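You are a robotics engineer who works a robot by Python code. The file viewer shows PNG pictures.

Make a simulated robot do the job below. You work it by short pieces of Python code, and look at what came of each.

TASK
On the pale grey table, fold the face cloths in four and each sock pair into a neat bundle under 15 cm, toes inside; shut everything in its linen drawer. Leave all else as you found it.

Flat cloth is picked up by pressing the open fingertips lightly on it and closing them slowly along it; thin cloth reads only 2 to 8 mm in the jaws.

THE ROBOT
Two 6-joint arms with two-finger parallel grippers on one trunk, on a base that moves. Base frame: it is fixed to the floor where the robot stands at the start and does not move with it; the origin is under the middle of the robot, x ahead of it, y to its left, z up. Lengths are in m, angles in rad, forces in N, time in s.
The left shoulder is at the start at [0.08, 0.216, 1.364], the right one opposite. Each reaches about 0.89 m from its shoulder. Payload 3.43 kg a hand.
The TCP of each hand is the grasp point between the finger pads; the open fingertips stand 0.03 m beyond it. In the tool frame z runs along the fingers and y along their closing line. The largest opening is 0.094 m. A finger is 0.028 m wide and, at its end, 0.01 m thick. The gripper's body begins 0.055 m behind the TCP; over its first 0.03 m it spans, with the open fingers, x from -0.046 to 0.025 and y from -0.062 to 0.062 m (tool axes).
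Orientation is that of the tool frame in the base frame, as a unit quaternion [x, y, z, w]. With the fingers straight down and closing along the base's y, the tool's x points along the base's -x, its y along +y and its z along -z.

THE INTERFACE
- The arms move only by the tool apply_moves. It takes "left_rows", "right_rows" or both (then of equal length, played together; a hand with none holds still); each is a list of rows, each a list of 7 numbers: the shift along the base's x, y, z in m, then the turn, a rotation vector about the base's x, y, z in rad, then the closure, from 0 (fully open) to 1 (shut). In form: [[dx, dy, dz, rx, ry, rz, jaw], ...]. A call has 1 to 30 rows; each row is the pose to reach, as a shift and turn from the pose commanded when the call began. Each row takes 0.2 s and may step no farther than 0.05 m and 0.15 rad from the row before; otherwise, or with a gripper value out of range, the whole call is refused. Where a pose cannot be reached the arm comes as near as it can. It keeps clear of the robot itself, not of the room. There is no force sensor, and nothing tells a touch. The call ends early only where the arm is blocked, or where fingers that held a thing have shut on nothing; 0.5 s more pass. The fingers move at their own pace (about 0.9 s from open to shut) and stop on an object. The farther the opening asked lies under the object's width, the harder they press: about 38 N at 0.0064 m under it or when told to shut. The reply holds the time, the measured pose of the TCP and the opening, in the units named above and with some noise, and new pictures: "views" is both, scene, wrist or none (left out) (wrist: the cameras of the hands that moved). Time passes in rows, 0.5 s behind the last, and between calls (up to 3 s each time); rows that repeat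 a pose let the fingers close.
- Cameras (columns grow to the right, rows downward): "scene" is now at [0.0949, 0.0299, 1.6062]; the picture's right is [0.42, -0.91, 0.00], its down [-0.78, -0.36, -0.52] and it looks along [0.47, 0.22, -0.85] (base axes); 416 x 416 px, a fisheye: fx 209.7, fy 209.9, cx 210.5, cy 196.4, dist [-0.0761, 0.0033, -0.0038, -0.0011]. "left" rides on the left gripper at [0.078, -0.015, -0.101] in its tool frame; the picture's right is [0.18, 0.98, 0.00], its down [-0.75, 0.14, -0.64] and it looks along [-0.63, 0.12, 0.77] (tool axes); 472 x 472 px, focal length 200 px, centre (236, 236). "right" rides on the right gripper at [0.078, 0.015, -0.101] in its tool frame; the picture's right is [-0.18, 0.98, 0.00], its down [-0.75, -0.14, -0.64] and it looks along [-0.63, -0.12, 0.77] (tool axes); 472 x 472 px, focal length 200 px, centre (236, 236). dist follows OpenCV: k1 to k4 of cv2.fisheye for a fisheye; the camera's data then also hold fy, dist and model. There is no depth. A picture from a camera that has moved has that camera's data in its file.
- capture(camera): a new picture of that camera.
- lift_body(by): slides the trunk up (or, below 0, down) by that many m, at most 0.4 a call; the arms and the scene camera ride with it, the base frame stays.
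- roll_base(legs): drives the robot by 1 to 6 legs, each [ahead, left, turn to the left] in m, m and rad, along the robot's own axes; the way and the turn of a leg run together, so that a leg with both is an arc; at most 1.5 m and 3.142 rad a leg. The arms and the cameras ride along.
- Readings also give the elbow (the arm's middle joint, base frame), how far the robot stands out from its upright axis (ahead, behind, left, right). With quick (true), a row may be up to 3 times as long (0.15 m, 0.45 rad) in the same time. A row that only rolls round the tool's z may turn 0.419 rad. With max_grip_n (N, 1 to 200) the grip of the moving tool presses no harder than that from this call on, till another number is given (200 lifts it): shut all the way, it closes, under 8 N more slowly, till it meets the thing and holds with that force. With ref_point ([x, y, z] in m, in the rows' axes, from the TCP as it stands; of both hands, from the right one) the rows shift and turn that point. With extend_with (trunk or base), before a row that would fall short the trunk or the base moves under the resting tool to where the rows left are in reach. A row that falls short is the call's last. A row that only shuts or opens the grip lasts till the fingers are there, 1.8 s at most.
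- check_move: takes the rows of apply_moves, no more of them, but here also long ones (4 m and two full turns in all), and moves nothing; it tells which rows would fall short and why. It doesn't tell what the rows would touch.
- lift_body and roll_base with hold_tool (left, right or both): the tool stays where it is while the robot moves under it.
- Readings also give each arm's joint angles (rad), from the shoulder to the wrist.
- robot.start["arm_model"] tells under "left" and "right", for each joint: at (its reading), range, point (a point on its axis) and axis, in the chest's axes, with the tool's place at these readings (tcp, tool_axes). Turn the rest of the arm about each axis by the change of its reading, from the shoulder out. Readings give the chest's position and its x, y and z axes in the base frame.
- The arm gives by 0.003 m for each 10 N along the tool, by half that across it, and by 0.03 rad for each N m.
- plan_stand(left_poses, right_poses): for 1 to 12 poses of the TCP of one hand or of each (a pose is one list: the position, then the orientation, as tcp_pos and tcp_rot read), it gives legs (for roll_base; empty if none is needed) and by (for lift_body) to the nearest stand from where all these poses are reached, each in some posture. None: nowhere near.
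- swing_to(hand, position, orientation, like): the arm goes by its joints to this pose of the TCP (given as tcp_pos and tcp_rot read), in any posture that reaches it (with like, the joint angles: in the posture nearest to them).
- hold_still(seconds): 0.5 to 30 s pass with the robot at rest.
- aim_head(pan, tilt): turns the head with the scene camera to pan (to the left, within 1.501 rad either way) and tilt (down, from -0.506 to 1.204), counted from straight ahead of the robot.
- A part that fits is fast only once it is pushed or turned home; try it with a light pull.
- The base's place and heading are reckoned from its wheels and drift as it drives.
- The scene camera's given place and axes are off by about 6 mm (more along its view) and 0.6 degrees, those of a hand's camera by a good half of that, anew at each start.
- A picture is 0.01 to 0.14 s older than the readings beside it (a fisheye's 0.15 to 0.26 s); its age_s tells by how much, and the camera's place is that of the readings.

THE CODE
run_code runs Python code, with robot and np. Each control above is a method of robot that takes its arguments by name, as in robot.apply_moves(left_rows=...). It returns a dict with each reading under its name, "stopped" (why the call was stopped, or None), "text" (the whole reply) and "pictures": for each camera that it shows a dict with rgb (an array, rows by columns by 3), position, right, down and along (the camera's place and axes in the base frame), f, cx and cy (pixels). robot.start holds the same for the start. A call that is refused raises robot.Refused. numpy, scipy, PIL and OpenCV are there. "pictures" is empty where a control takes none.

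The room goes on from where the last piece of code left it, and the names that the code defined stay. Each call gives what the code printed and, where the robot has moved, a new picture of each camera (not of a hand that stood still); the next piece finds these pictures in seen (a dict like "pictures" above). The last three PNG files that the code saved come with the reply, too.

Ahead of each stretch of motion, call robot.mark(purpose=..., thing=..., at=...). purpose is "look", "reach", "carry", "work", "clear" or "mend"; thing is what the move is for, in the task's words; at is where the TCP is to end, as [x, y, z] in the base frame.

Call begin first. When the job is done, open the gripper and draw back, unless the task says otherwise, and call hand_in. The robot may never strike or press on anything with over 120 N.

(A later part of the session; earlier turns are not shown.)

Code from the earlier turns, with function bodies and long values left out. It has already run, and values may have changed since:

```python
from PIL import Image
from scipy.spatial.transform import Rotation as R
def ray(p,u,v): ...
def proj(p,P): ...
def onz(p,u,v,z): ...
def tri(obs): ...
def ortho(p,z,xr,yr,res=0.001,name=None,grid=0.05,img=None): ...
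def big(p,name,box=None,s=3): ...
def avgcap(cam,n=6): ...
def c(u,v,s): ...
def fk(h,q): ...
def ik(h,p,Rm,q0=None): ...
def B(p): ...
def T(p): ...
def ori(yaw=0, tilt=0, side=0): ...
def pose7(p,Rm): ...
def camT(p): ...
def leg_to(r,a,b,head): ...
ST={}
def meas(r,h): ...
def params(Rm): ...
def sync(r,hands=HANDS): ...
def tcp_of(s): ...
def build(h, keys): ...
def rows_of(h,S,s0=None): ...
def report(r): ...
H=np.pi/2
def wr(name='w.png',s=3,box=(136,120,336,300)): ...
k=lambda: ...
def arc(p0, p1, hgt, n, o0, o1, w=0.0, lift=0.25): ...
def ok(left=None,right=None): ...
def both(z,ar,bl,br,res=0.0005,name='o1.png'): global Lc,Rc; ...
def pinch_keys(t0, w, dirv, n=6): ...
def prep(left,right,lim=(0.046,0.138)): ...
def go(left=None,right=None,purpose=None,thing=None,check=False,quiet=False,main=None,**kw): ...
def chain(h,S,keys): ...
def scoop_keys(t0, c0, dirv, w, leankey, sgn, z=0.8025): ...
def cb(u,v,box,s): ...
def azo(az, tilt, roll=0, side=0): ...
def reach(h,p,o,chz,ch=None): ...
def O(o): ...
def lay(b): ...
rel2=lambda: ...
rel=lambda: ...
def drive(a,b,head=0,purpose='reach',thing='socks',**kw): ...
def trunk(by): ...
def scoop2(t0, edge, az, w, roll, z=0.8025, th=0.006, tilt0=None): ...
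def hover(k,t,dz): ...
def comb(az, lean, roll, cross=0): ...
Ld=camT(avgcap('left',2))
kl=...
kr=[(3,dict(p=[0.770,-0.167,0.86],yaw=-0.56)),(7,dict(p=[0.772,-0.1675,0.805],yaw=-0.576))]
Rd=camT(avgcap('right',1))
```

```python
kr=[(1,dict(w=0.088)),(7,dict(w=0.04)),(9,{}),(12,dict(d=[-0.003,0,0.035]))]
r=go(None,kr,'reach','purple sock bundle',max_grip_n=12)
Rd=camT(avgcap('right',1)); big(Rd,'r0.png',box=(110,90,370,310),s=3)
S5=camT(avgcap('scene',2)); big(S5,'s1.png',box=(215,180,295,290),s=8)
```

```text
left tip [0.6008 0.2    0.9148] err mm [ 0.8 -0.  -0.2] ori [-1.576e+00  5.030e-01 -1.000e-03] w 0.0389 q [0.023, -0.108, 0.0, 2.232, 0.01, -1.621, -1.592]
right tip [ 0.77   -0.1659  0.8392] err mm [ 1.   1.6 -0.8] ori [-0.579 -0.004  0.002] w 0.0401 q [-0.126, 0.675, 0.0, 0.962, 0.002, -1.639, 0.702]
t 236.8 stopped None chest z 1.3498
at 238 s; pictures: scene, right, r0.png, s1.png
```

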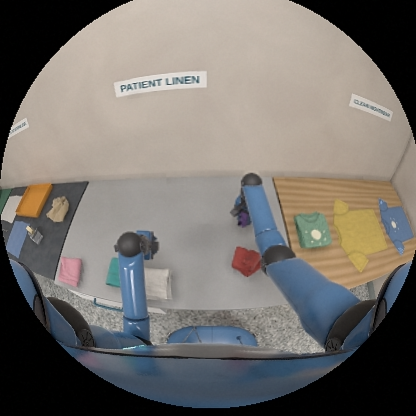

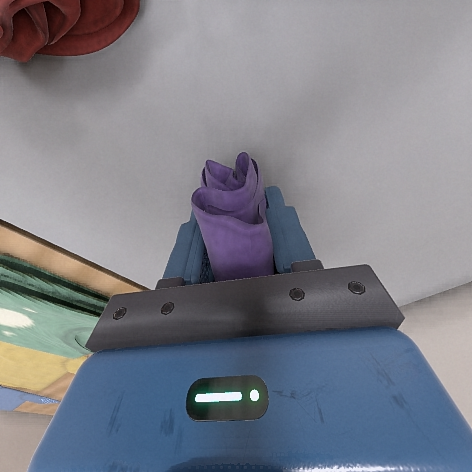

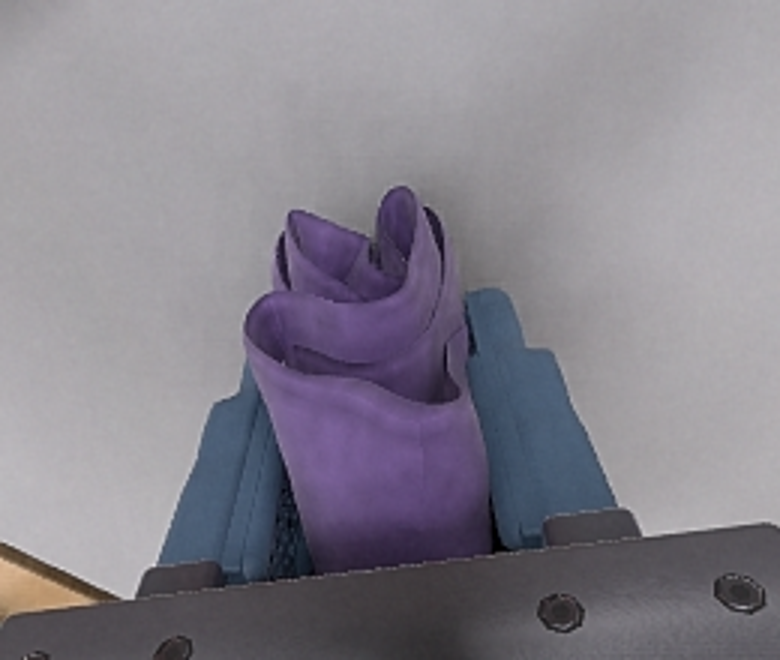

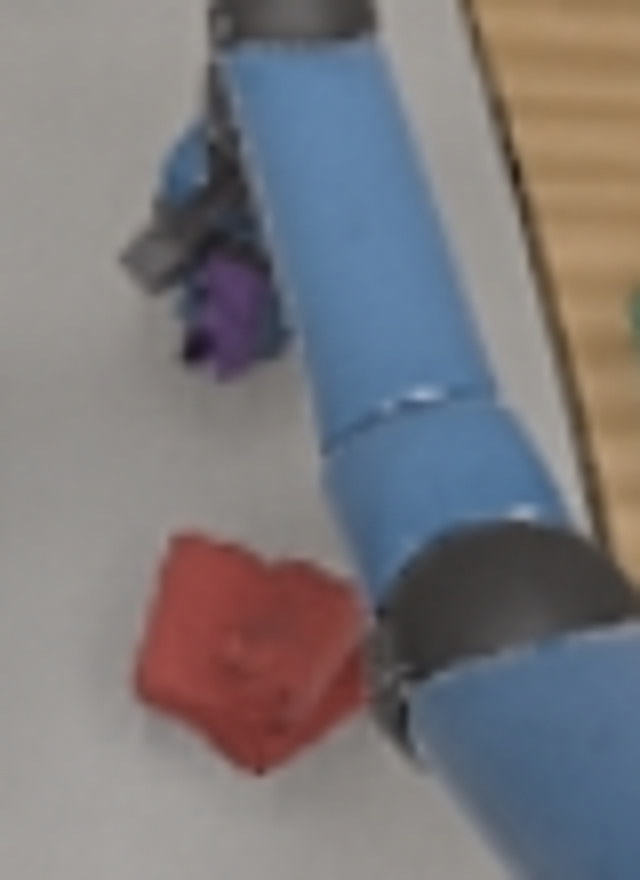

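```python
kr=[(2,dict(w=0.028,d=[-0.005,0,0.015])),(7,dict(p=[0.70,-0.16,0.92],tilt=0.25,yaw=-0.35))]
r=go(None,kr,'carry','purple sock bundle')
r=drive(-0.12,0.25,purpose='carry',thing='purple sock bundle to the linen drawer')
S6=camT(avgcap('scene',4)); S6['position']=S6['position']+[0.009,0.010,0]
Ld=camT(avgcap('left',3)); big(Ld,'l0.png',s=2); big(S6,'s1.png',box=(100,170,320,350),s=5)
```

```text
left tip [0.6012 0.2    0.9145] err mm [ 1.2 -0.  -0.5] ori [-1.575e+00  5.010e-01  1.000e-03] w 0.0389 q [0.023, -0.108, 0.0, 2.232, 0.01, -1.621, -1.592]
right tip [ 0.7015 -0.1586  0.9194] err mm [ 1.5  1.4 -0.6] ori [-0.355  0.251 -0.   ] w 0.0282 q [-0.178, 0.34, 0.0, 1.754, -0.045, -1.847, 0.511]
t 239.8 stopped None chest z 1.3498
base [-0.1171  0.2481  0.    ] 0.0123
left tip [0.3586 0.4763 0.9151] err mm [0. 0. 0.] ori [-1.562  0.504  0.004] w 0.0389 q [0.023, -0.11, 0.0, 2.232, 0.01, -1.621, -1.593]
right tip [0.4628 0.1188 0.9207] err mm [0. 0. 0.] ori [-0.344  0.251  0.001] w 0.0282 q [-0.178, 0.342, 0.0, 1.752, -0.045, -1.847, 0.513]
t 242.8 stopped None chest z 1.3498
at 246 s; pictures: scene, right, left, l0.png, s1.png
```

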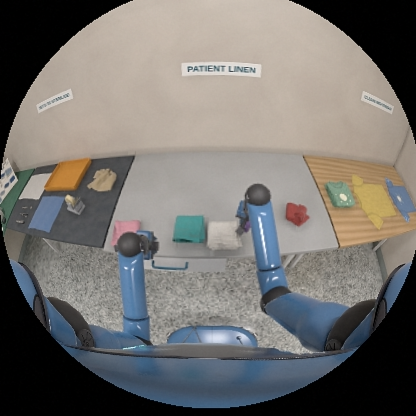

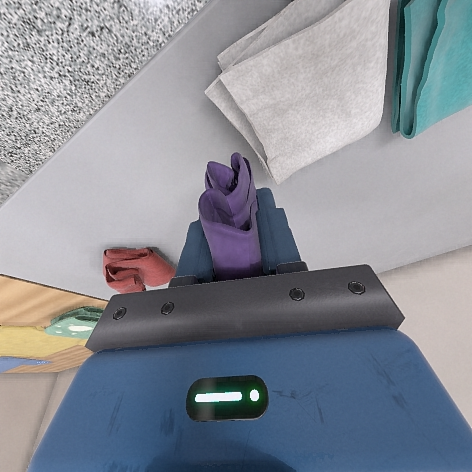

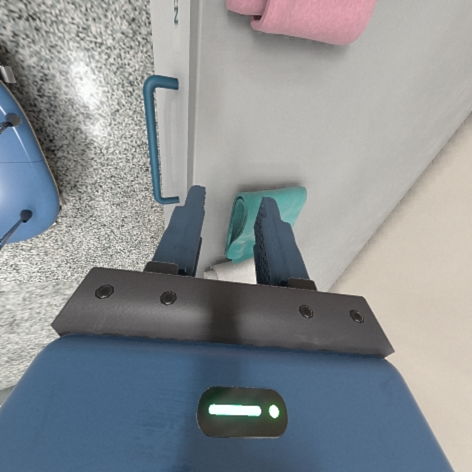

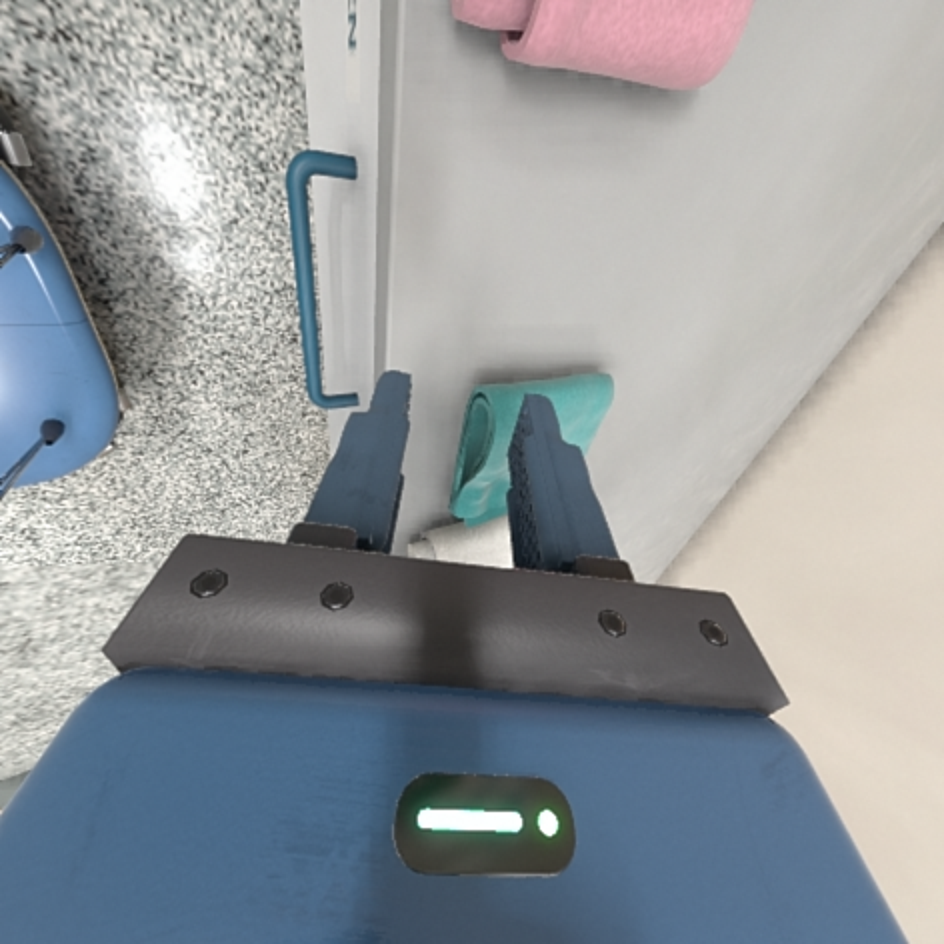

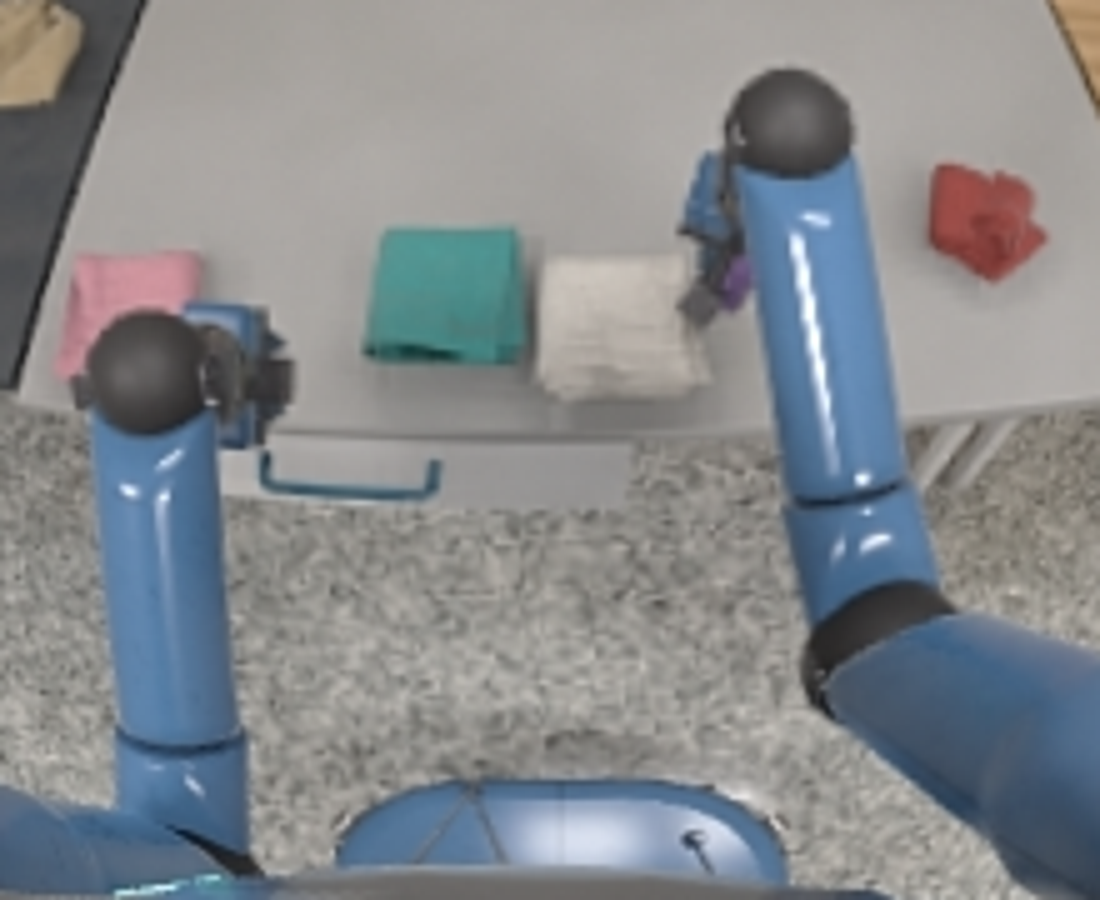

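```python
bx=(100,170)
for n,a_,b_ in [('bendL',(298,166),(266,484)),('bendR',(319,400),(432,493)),('rootL',(355,168),(266,454)),('rootR',(357,400),(435,461))]:
    print(n,tri([(Ld,*c(*a_,2)),(S6,*cb(*b_,bx,5))]), 'at z .735:',np.round(onz(Ld,*c(*a_,2),0.735),4))
print('edge',[np.round(onz(Ld,*c(u,v,2),0.802),4) for u,v in [(401,0),(396,200),(391,365)]])
print('edge scene',[np.round(onz(S6,*cb(u,v,bx,5),0.802),4) for u,v in [(20,402),(300,430),(600,432),(900,415),(1090,395)]])
print('front bottom right',tri([(Ld,*c(329,448,2)),(S6,*cb(627,508,bx,5))]))
print('front top right (scene, a=.378)',[np.round(S6['position']+ray(S6,*cb(u,v,bx,5))*(0.378-S6['position'][0])/ray(S6,*cb(u,v,bx,5))[0],3) for u,v in [(632,442),(627,508)]])
big(Ld,'l0.png',box=(130,50,220,220),s=6)
```

```text
bendL (array([0.33755593, 0.52220493, 0.74348606]), [array([1.4, 1. ]), array([-0.2,  0.3])]) at z .735: [0.3378 0.522  0.735 ]
bendR (array([0.34333199, 0.37092335, 0.73281642]), [array([0.8, 0.2]), array([-0.1,  0.3])]) at z .735: [0.3417 0.3728 0.735 ]
rootL (array([0.36825758, 0.52612832, 0.74287389]), [array([1.1, 0.7]), array([-0.1,  0.3])]) at z .735: [0.3693 0.5259 0.735 ]
rootR (array([0.37337927, 0.36962923, 0.73618235]), [array([1.1, 0.3]), array([-0.1,  0.4])]) at z .735: [0.3719 0.3696 0.735 ]
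edge [array([0.367 , 0.5864, 0.802 ]), array([0.3697, 0.5219, 0.802 ]), array([0.3728, 0.4346, 0.802 ])]
edge scene [array([0.3696, 0.7646, 0.802 ]), array([0.3699, 0.4801, 0.802 ]), array([0.3771, 0.2239, 0.802 ]), array([ 0.3834, -0.0417,  0.802 ]), array([ 0.3861, -0.2434,  0.802 ])]
front bottom right (array([0.39033756, 0.18742066, 0.56465689]), [array([2. , 0.5]), array([-0.2,  1. ])])
front top right (scene, a=.378) [array([0.378, 0.195, 0.779]), array([0.378, 0.19 , 0.613])]
at 246 s; pictures: l0.png
```

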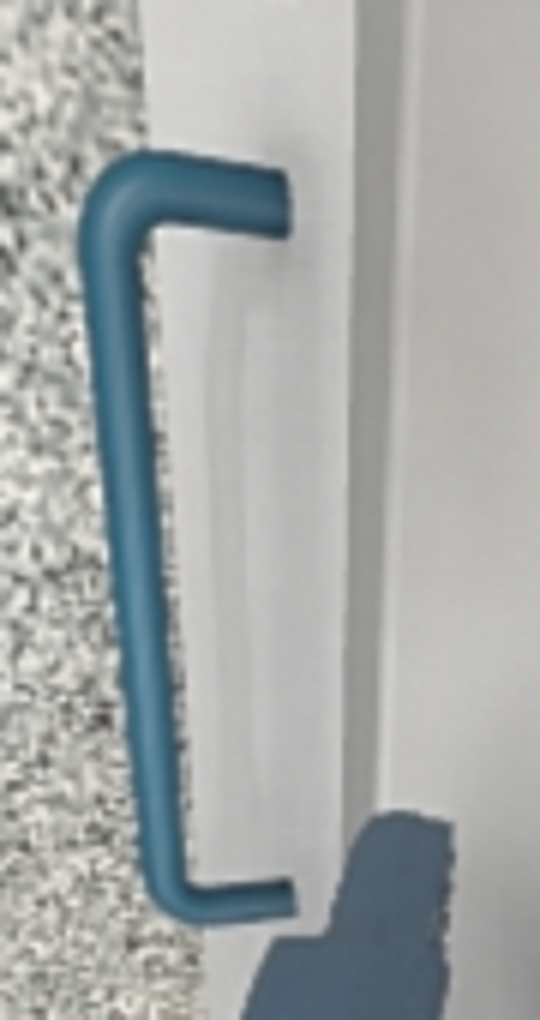

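```python
YD=-H+0.02
kl=[(3,dict(p=[0.325,0.46,0.85],yaw=YD,tilt=0.43,side=0,w=0.027)),(6,dict(p=[0.325,0.448,0.775],tilt=0.4)),(10,dict(p=[0.3435,0.447,0.7235]))]
s0=ST['left'].copy(); ST['left']=build('left',kl)[-1]
Sp=build('left',[(12,dict(p=[0.06,0.441,0.722],tilt=0.0))]); ST['left']=s0
go(np.vstack([build('left',kl),Sp]),None,check=True)
r=go(kl,None,'reach','linen drawer handle')
Ld=camT(avgcap('left',1)); big(Ld,'l0.png',box=(136,90,336,300),s=4)
```

```text
22 rows; every row is in reach
left tip [0.3448 0.4459 0.7227] err mm [ 1.3 -1.1 -0.8] ori [-1.554  0.395  0.003] w 0.027 q [-0.075, -0.162, 0.0, 1.703, -0.031, -1.145, -1.482]
right tip [0.4648 0.1169 0.9194] err mm [ 2.  -1.9 -1.3] ori [-0.344  0.249  0.001] w 0.0282 q [-0.176, 0.342, 0.0, 1.752, -0.045, -1.848, 0.513]
t 253.6 stopped None chest z 1.3498
at 254 s; pictures: scene, left, l0.png
```

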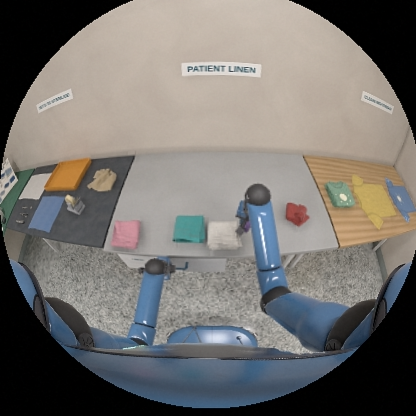

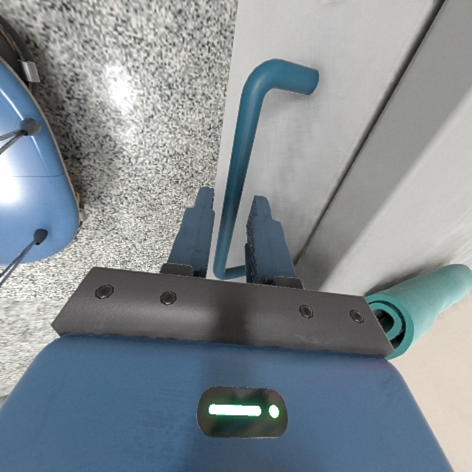

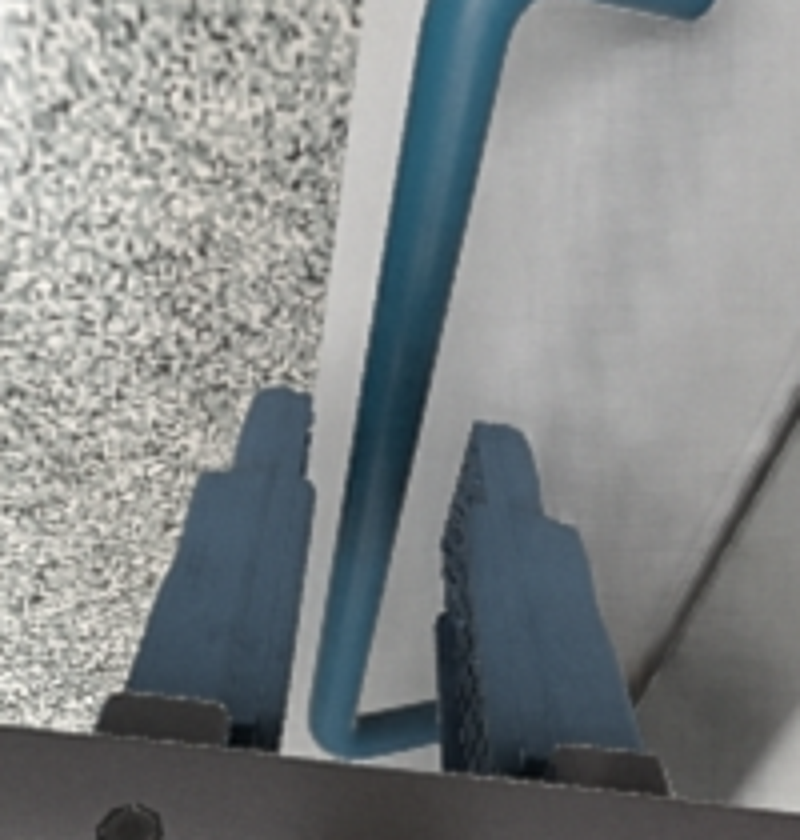

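```python
BAR=np.array([0.3365,0.447,0.7375])
def bar_tip(s,tilt): return dict(p=[BAR[0]-s+0.0155*np.sin(tilt),BAR[1]-0.02*s,BAR[2]-0.0155*np.cos(tilt)],tilt=tilt)
kl=[(2,dict(w=0.0,**bar_tip(0,0.4))),(3,{}),(7,bar_tip(0.02,0.4)),(11,bar_tip(0.09,0.34)),(16,bar_tip(0.18,0.22))]
r=go(kl,None,'work','open the linen drawer')
S6=camT(avgcap('scene',2)); S6['position']=S6['position']+[0.009,0.010,0]; big(S6,'s1.png',box=(90,200,290,350),s=5)
```

```text
left tip [0.1666 0.4431 0.7236] err mm [ 6.7 -0.3  1.2] ori [-1.548  0.242 -0.003] w 0.0117 q [-0.145, -0.557, 0.0, 2.021, -0.031, -1.223, -1.405]
right tip [0.4648 0.1169 0.9193] err mm [ 2.  -1.9 -1.4] ori [-0.344  0.249  0.001] w 0.0282 q [-0.176, 0.342, 0.0, 1.752, -0.045, -1.847, 0.513]
t 262.4 stopped None chest z 1.3499
at 264 s; pictures: scene, left, s1.png
```

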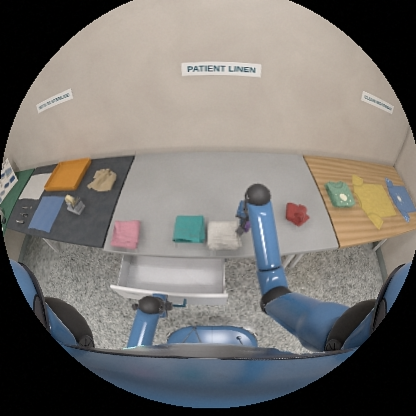

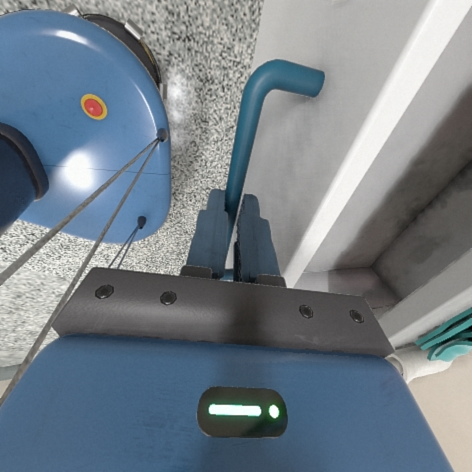

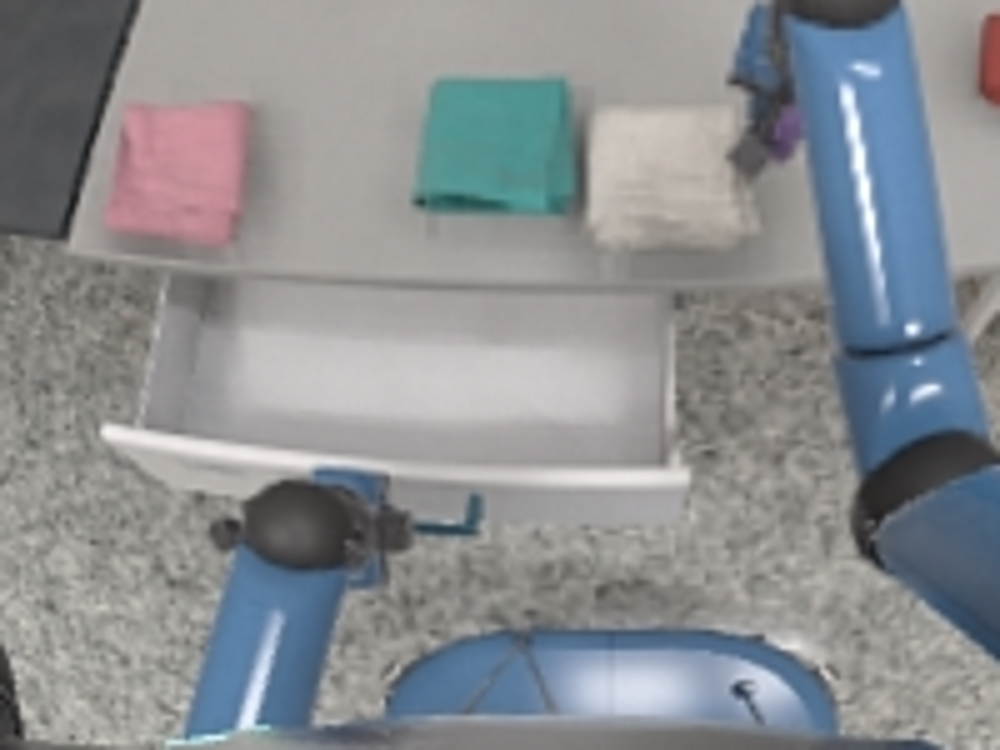

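```python
r=go([(2,bar_tip(0.188,0.21))],None,'work','open the linen drawer')
```

```text
left tip [0.1587 0.443  0.7236] err mm [ 6.9 -0.3  1.3] ori [-1.546  0.232 -0.003] w 0.0117 q [-0.152, -0.574, 0.0, 2.032, -0.031, -1.227, -1.396]
right tip [0.4652 0.1169 0.9191] err mm [ 2.4 -1.9 -1.6] ori [-0.344  0.249  0.001] w 0.0282 q [-0.176, 0.342, 0.0, 1.752, -0.045, -1.848, 0.513]
t 268.3 stopped None chest z 1.3498
at 269 s; pictures: scene, left
```

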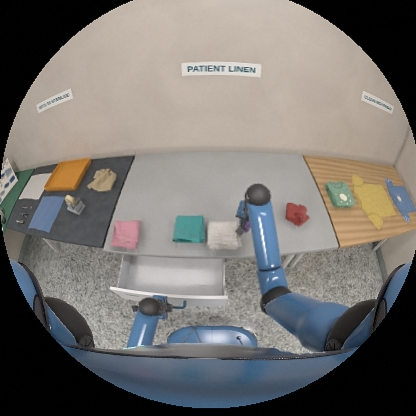

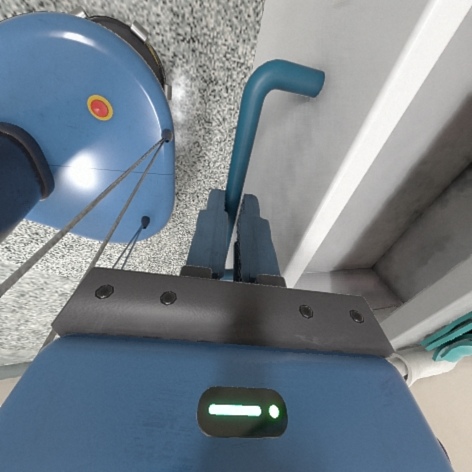

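```python
Le=camT(avgcap('left',2))
def plane(p,a,b): n=np.cross(ray(p,*a),ray(p,*b)); n/=np.linalg.norm(n); return n,n@p['position']
bx=(90,200)
for wl,ws in [(((167,136),(0,291)),((522,640),(468,714))),(((167,136),(93,267)),((522,640),(555,714)))]:
    n1,d1=plane(Le,*wl); n2,d2=plane(S6,cb(*ws[0],bx,5),cb(*ws[1],bx,5))
    print([np.round(np.linalg.solve(np.array([n1,n2,[0,0,1]]),[d1,d2,z]),3) for z in [0.3,0.6,0.74,0.9]])
print('drawer rim',[np.round(onz(S6,*cb(u,v,bx,5),0.76),3) for u,v in [(165,275),(137,425),(672,295),(668,465)]])
print('front top',[np.round(onz(S6,*cb(u,v,bx,5),0.775),3) for u,v in [(102,430),(690,475)]])
```

```text
[array([0.099, 0.359, 0.3  ]), array([0.029, 0.364, 0.6  ]), array([-0.004,  0.366,  0.74 ]), array([-0.041,  0.369,  0.9  ])]
[array([0.099, 0.359, 0.3  ]), array([0.04 , 0.321, 0.6  ]), array([0.012, 0.303, 0.74 ]), array([-0.019,  0.282,  0.9  ])]
drawer rim [array([0.377, 0.677, 0.76 ]), array([0.221, 0.677, 0.76 ]), array([0.384, 0.203, 0.76 ]), array([0.224, 0.209, 0.76 ])]
front top [array([0.206, 0.704, 0.775]), array([0.211, 0.192, 0.775])]
at 273 s; pictures: none, as the robot has not moved
```

```python
im=Le['rgb'].astype(float); im=np.clip(255*(im/255)**0.6,0,255).astype(np.uint8)
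Image.fromarray(im[0:400,250:472]).resize((222*3,400*3),Image.BICUBIC).save('l0.png')
ortho(Le,0.625,(0.2,0.75),(0.15,0.72),res=0.0006,name='o1.png',img=im);
```

```text
at 273 s; pictures: l0.png, o1.png
```

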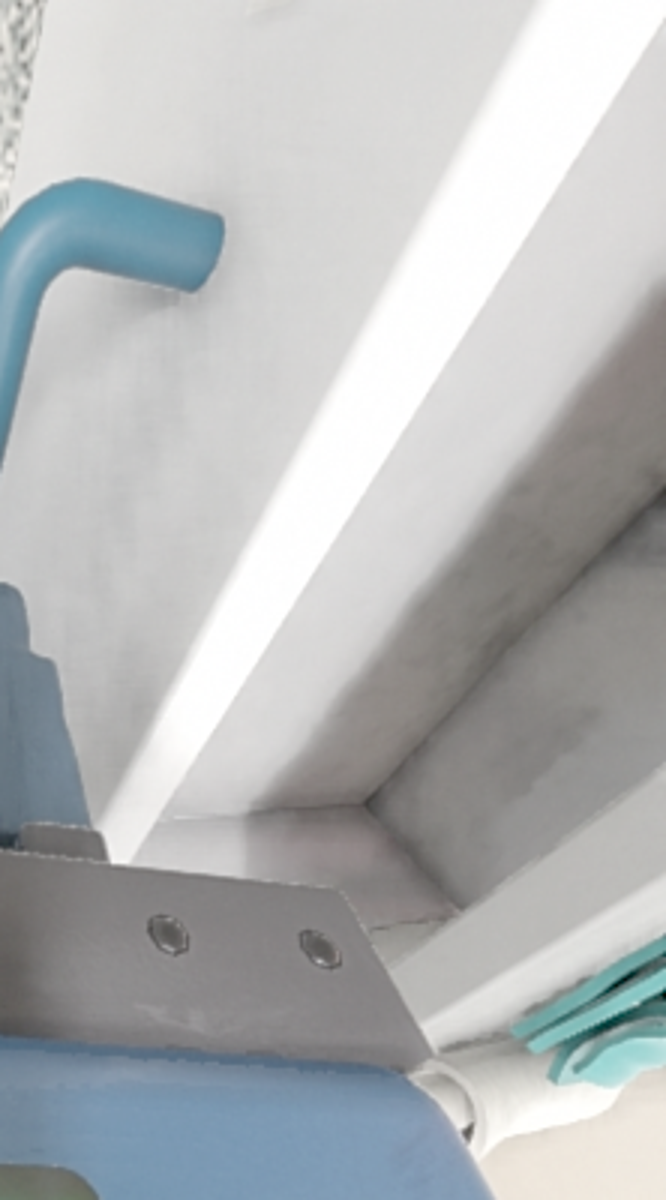

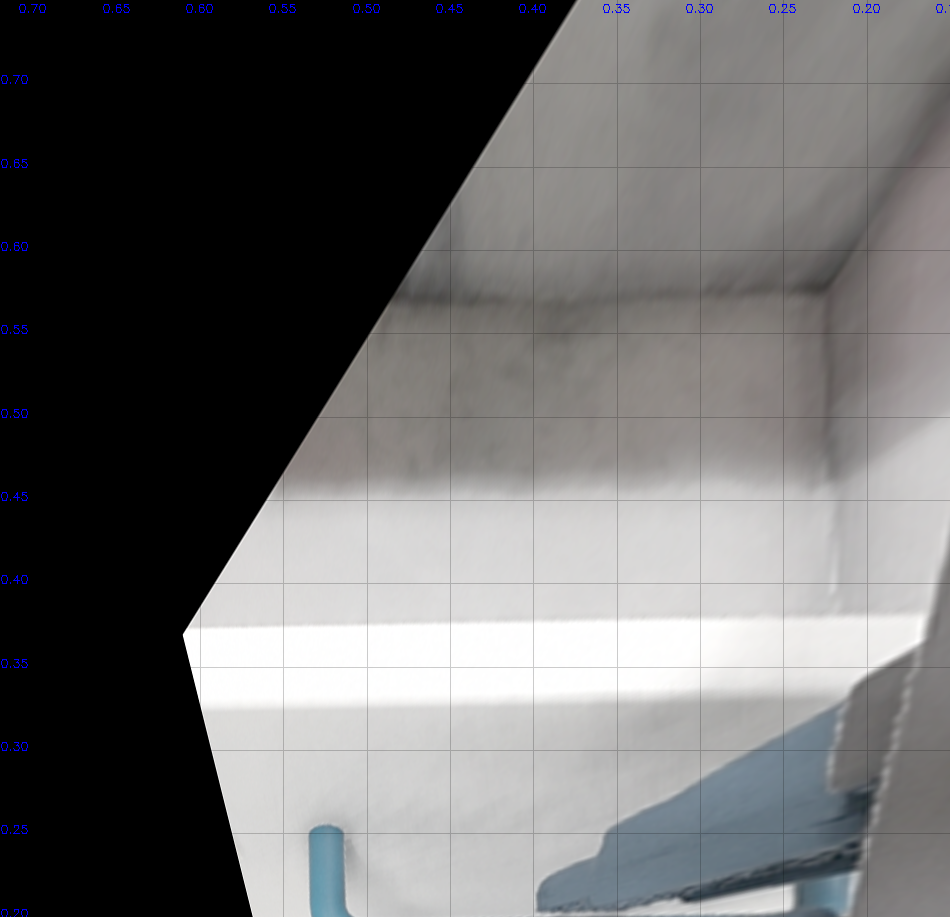

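```python
r=go([(3,bar_tip(0.225,0.15)),(8,bar_tip(0.258,0.1))],None,'work','open the linen drawer')
tip,_=meas(r,'left')
if (tip-ST['left'][:3])[0]<0.009:
    r=go([(4,bar_tip(0.274,0.08))],None,'work','open the linen drawer')
S6=camT(avgcap('scene',2)); S6['position']=S6['position']+[0.009,0.010,0]; big(S6,'s1.png',box=(90,200,290,350),s=5)
```

```text
left tip [0.0875 0.4418 0.7241] err mm [7.4 0.  2. ] ori [-1.546e+00  1.210e-01  1.000e-03] w 0.0117 q [-0.239, -0.7, 0.0, 2.098, -0.031, -1.281, -1.309]
right tip [0.4651 0.1172 0.9191] err mm [ 2.3 -1.7 -1.6] ori [-0.344  0.249  0.001] w 0.0282 q [-0.176, 0.342, 0.0, 1.752, -0.045, -1.847, 0.513]
t 278.3 stopped None chest z 1.3499
left tip [0.0712 0.4416 0.7242] err mm [7.5 0.1 2.1] ori [-1.548  0.103  0.003] w 0.0117 q [-0.278, -0.733, 0.0, 2.11, -0.031, -1.278, -1.272]
right tip [0.4652 0.1173 0.9192] err mm [ 2.4 -1.5 -1.5] ori [-0.344  0.249  0.001] w 0.0282 q [-0.176, 0.342, 0.0, 1.752, -0.045, -1.848, 0.513]
t 280.1 stopped None chest z 1.3499
at 281 s; pictures: scene, left, s1.png
```

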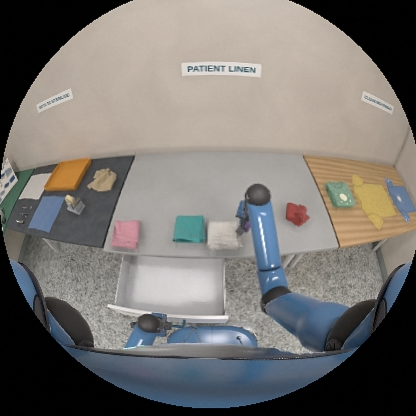

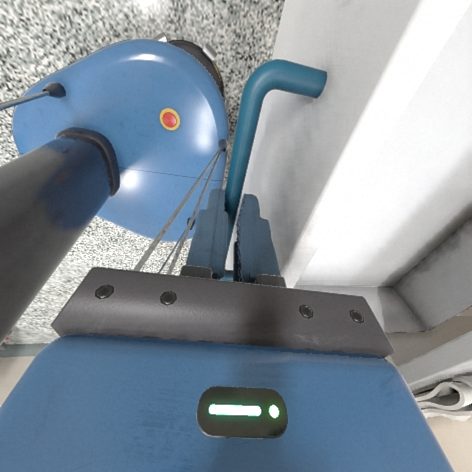

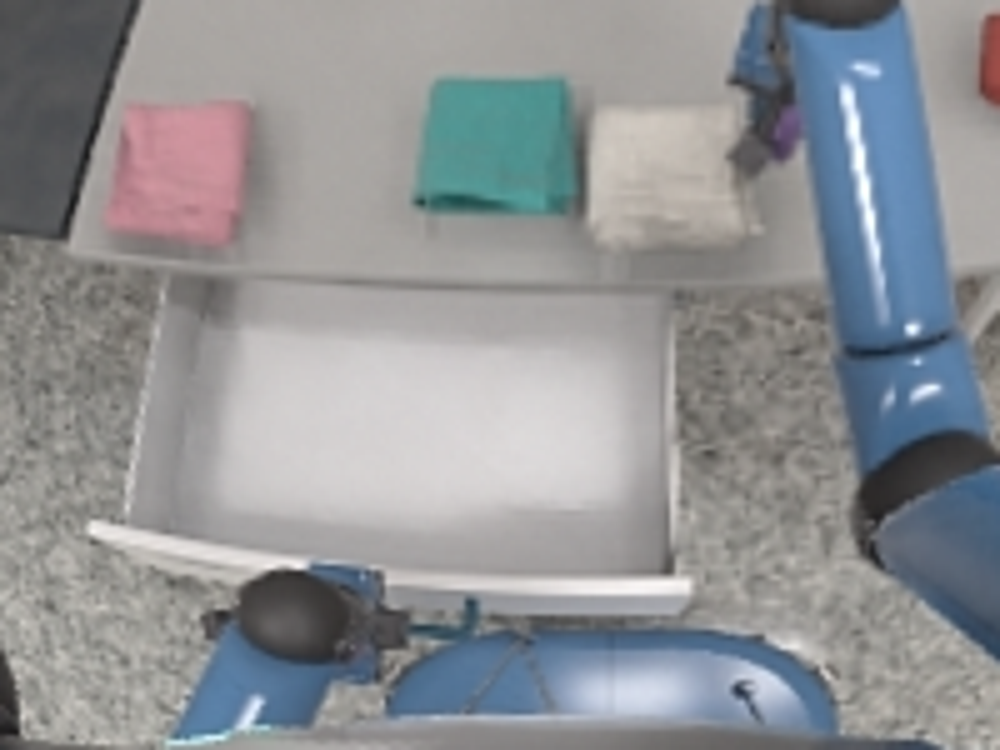

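```python
oP=params(R.from_rotvec([0.22,0,0]).as_matrix()@ori(-H,0.4,0))
kl=[(2,dict(w=0.03,d=[0.005,0,0])),(3,{}),(6,dict(d=[-0.003,0.005,0.08])),(10,dict(p=[0.19,0.56,0.87],yaw=-1.1,tilt=0.3,w=0.045)),(15,dict(p=[0.37,0.68,0.90],yaw=-0.5,tilt=0.25)),(20,dict(p=[0.47,0.70,0.895],yaw=0,tilt=0.1,side=-0.1,w=0.066))]
kr=[(4,{}),(9,dict(p=[0.34,0.20,0.91],yaw=-0.9,tilt=0.38,side=0.05)),(14,dict(p=[0.27,0.34,0.85],yaw=-1.45,tilt=0.4,side=0.18)),(17,dict(p=[0.288,0.385,0.775],**O(oP))),(23,dict(p=[0.343,0.418,0.662]))]
r=go(kl,kr,'carry','purple sock bundle',main='right')
Rd=camT(avgcap('right',2)); Ld=camT(avgcap('left',2)); big(Rd,'r0.png',s=2)
ortho(Ld,0.818,(0.36,0.6),(0.54,0.78),res=0.0004,name='o1.png');
```

```text
Traceback (most recent call last):
  File "code84", line 5, in <module>
    r=go(kl,kr,'carry','purple sock bundle',main='right')
  File "code24", line 23, in go
    if 'every row is in reach' not in t and not kw.pop('force',False): raise Exception(t)
                                                                       ^^^^^^^^^^^^^^^^^^
Exception: left hand would fall short: row 9, 10, 11, 12, 13, 14, 15, 16, 17, 18, 19, 20, 21, 22, 23, 24 (row 9: the arm would meet the robot's body; short by 0.027 m and 0.087 rad; another posture of the arm reaches the last pose; with extend_with the robot looks for a place from which the rows are in reach)
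at 285 s; pictures: scene
```

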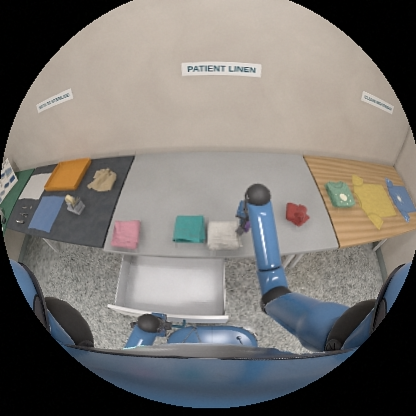

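```python
kl=[(2,dict(w=0.03,d=[0.005,0,0])),(3,{}),(6,dict(d=[0.0,0.0,0.078])),(10,dict(p=[0.24,0.47,0.865],yaw=-1.15,tilt=0.25,w=0.045)),(15,dict(p=[0.40,0.61,0.895],yaw=-0.55,tilt=0.25)),(20,dict(p=[0.47,0.70,0.885],yaw=0,tilt=0.15,side=-0.1,w=0.066))]
kr=[(6,{}),(11,dict(p=[0.34,0.18,0.91],yaw=-0.9,tilt=0.38,side=0.05)),(16,dict(p=[0.27,0.34,0.85],yaw=-1.45,tilt=0.4,side=0.18)),(19,dict(p=[0.288,0.385,0.775],**O(oP))),(25,dict(p=[0.343,0.418,0.662]))]
r=go(kl,kr,'carry','purple sock bundle',main='right')
Rd=camT(avgcap('right',2)); Ld=camT(avgcap('left',2)); big(Rd,'r0.png',s=2)
ortho(Ld,0.818,(0.36,0.6),(0.54,0.78),res=0.0004,name='o1.png');
```

```text
left tip [0.4719 0.6997 0.8842] err mm [ 1.9 -0.3 -0.8] ori [-0.005  0.149 -0.103] w 0.0656 q [0.489, 0.569, 0.0, 1.278, 0.162, -1.761, -0.457]
right tip [0.3454 0.4165 0.6605] err mm [ 2.4 -1.5 -1.5] ori [-1.567  0.396  0.222] w 0.0281 q [-0.848, 0.36, 0.0, 0.834, -0.229, -0.784, 2.599]
t 295.0 stopped None chest z 1.3498
at 297 s; pictures: scene, right, left, r0.png, o1.png
```

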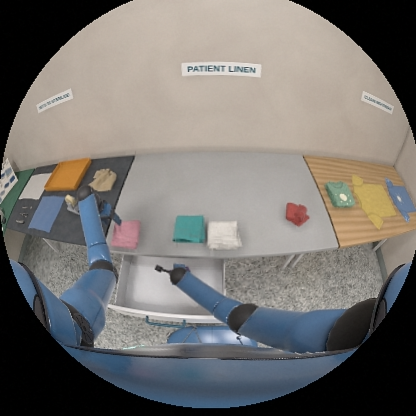

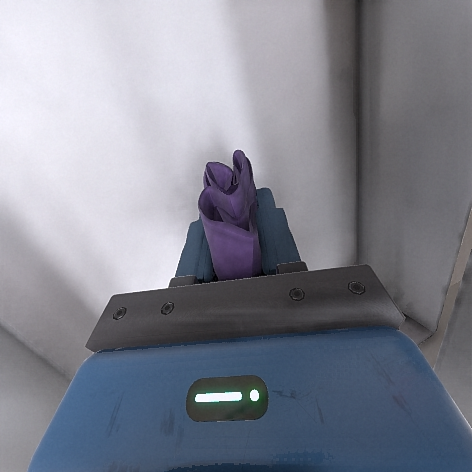

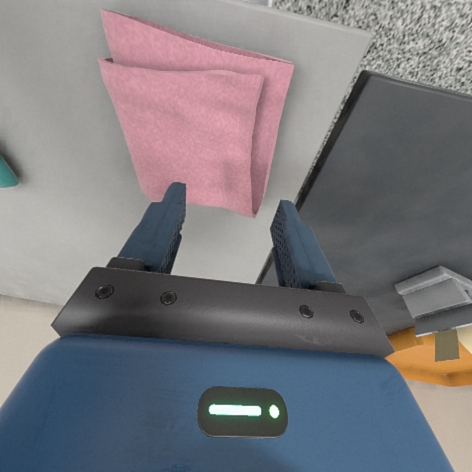

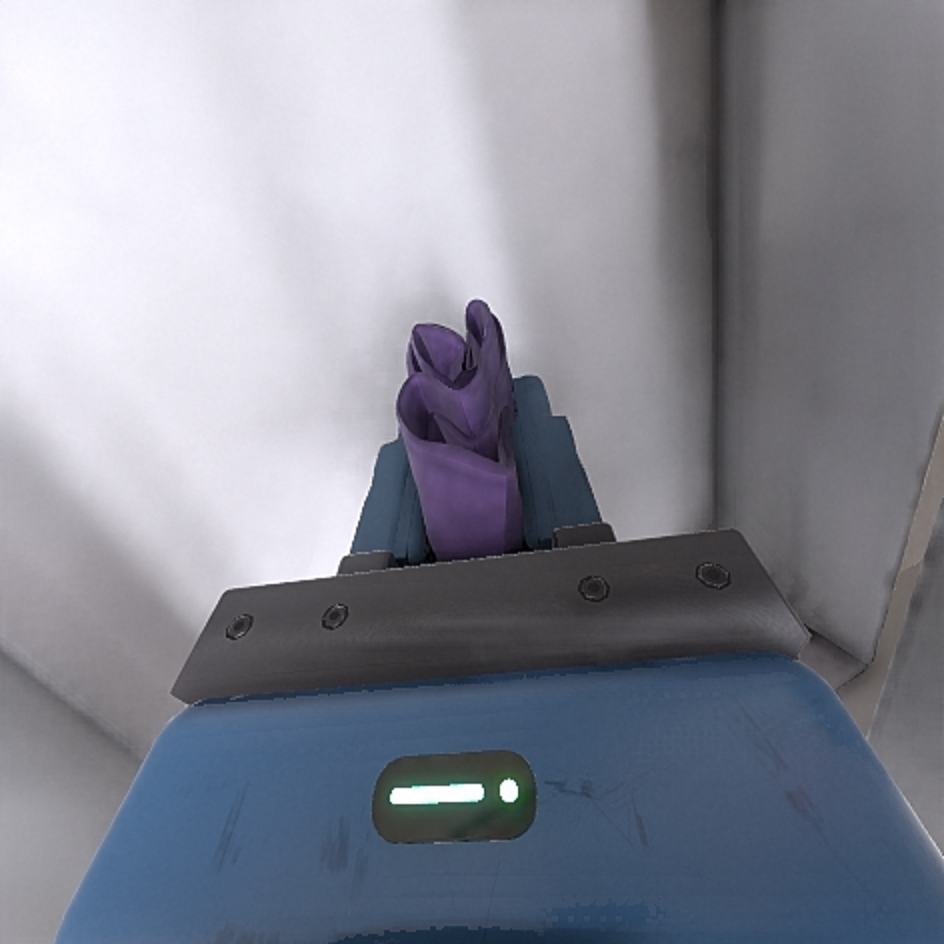

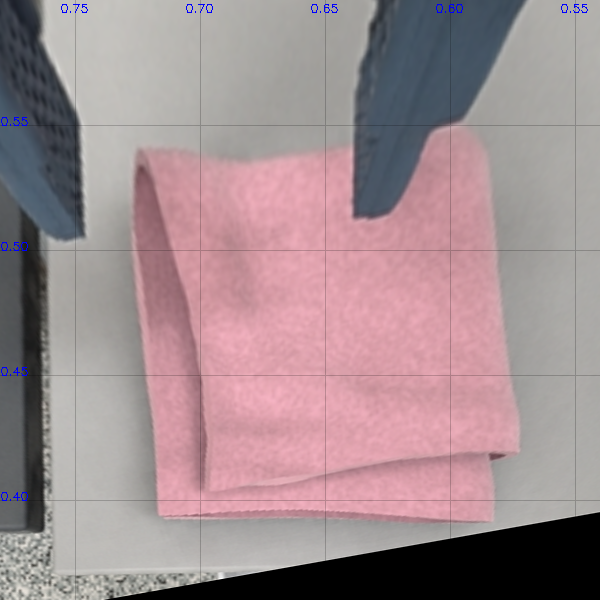

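```python
for z in [0.61,0.62,0.63,0.64]:
    print(z,'front',np.round(onz(Rd,*c(5,655,2),z),3),np.round(onz(Rd,*c(135,760,2),z),3),'back',np.round(onz(Rd,*c(718,100,2),z),3),np.round(onz(Rd,*c(717,500,2),z),3),'back from left cam (-0.0875)',np.round(onz(Le,250+368/3,805/3,z)-[0.0875,0,0],3))
print('back top',[np.round(onz(Rd,*c(u,v,2),z),3) for z in (0.75,0.76,0.77) for u,v in [(868,665)]], Rd['position'])
```

```text
0.61 front [0.124 0.37  0.61 ] [0.125 0.282 0.61 ] back [0.518 0.501 0.61 ] [0.522 0.265 0.61 ] back from left cam (-0.0875) [0.529 0.201 0.61 ]
0.62 front [0.133 0.375 0.62 ] [0.134 0.291 0.62 ] back [0.507 0.499 0.62 ] [0.511 0.275 0.62 ] back from left cam (-0.0875) [0.508 0.214 0.62 ]
0.63 front [0.143 0.38  0.63 ] [0.144 0.301 0.63 ] back [0.496 0.497 0.63 ] [0.5   0.286 0.63 ] back from left cam (-0.0875) [0.487 0.228 0.63 ]
0.64 front [0.152 0.385 0.64 ] [0.153 0.31  0.64 ] back [0.485 0.495 0.64 ] [0.489 0.296 0.64 ] back from left cam (-0.0875) [0.466 0.241 0.64 ]
back top [array([0.436, 0.306, 0.75 ]), array([0.411, 0.336, 0.76 ]), array([0.387, 0.366, 0.77 ])] [0.30703805 0.46458125 0.80245   ]
at 297 s; pictures: none, as the robot has not moved
```

```python
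ZF=0.618
kr=[(3,dict(p=[0.352,0.423,0.637])),(4,{}),(7,dict(w=0.075,d=[-0.002,0,0.008])),(8,{}),(11,dict(d=[-0.03,-0.016,0.07])),(14,dict(p=[0.275,0.375,0.81]))]
r=go(None,kr,'clear','purple sock bundle',max_grip_n=12)
Rd=camT(avgcap('right',2)); big(Rd,'r0.png',box=(150,80,400,300),s=4)
ortho(Rd,0.635,(0.24,0.5),(0.3,0.56),res=0.0004,name='o1.png');
```

```text
left tip [0.4718 0.6993 0.8841] err mm [ 1.8 -0.7 -0.9] ori [-0.005  0.149 -0.103] w 0.0656 q [0.489, 0.567, 0.0, 1.281, 0.162, -1.763, -0.457]
right tip [0.2765 0.3735 0.8091] err mm [ 1.5 -1.5 -0.9] ori [-1.568  0.397  0.224] w 0.0748 q [-0.915, 0.031, 0.0, 1.756, -0.192, -1.375, 2.538]
t 304.3 stopped None chest z 1.3498
at 304 s; pictures: scene, right, r0.png, o1.png
```

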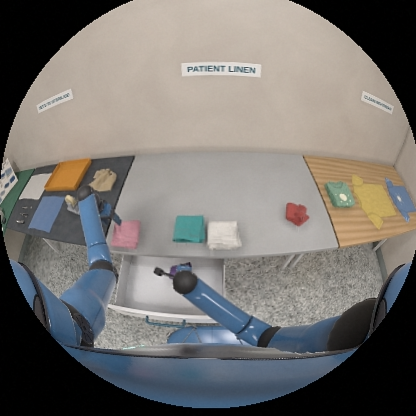

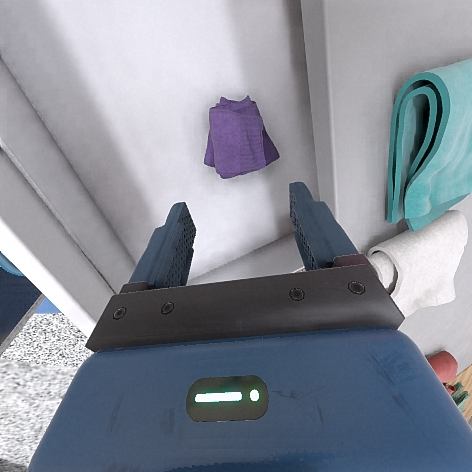

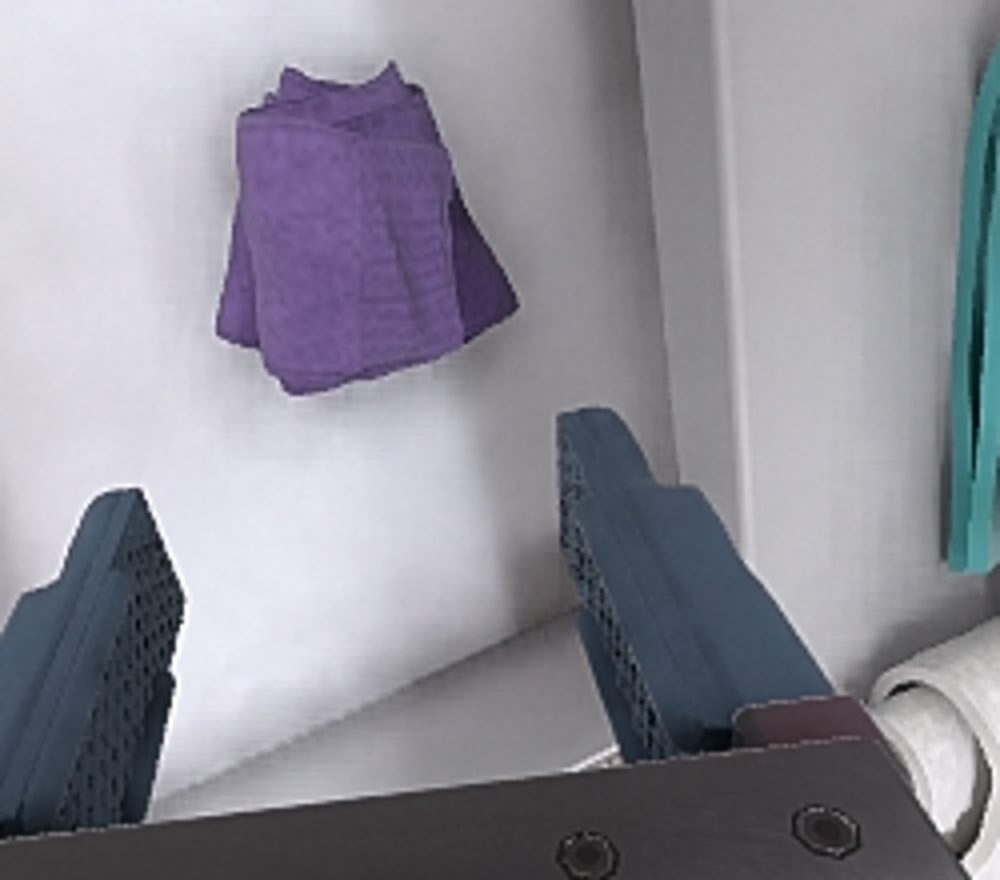

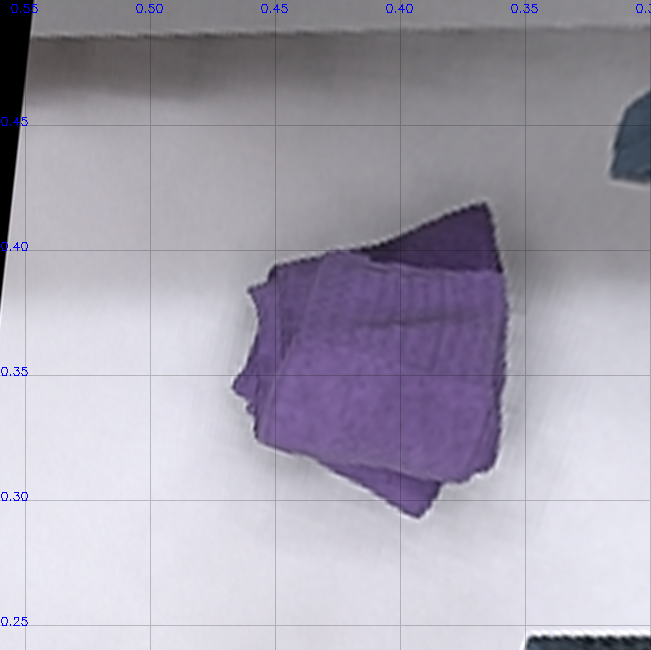

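```python
print(onz(S6,297,214,0.825))
kr=[(3,dict(p=[0.28,0.30,0.875],yaw=-1.35,side=0.12)),(8,dict(p=[0.42,0.06,0.91],yaw=-0.95,tilt=0.36,side=-0.03,w=0.09)),(14,dict(p=[0.585,-0.165,0.89],w=0.094,**O(azo(-0.5,0.33))))]
r=go(None,kr,'reach','red sock bundle')
Rd=camT(avgcap('right',3)); big(Rd,'r0.png',box=(110,30,370,250),s=4)
Image.fromarray(np.hstack([ortho(Rd,0.812,(0.47,0.71),(-0.28,-0.04),res=0.0004),ortho(Rd,0.83,(0.47,0.71),(-0.28,-0.04),res=0.0004)])).save('o1.png')
```

```text
[ 0.57713837 -0.16418272  0.825     ]
left tip [0.4715 0.6991 0.8845] err mm [ 1.5 -0.9 -0.5] ori [-0.005  0.149 -0.101] w 0.0656 q [0.487, 0.567, 0.0, 1.281, 0.162, -1.763, -0.457]
right tip [ 0.5871 -0.166   0.888 ] err mm [ 2.1 -1.  -2. ] ori [-0.528  0.286 -0.161] w 0.093 q [0.295, 0.693, 0.0, 1.044, -0.07, -1.415, 0.22]
t 308.7 stopped None chest z 1.3498
at 309 s; pictures: scene, right, r0.png, o1.png
```

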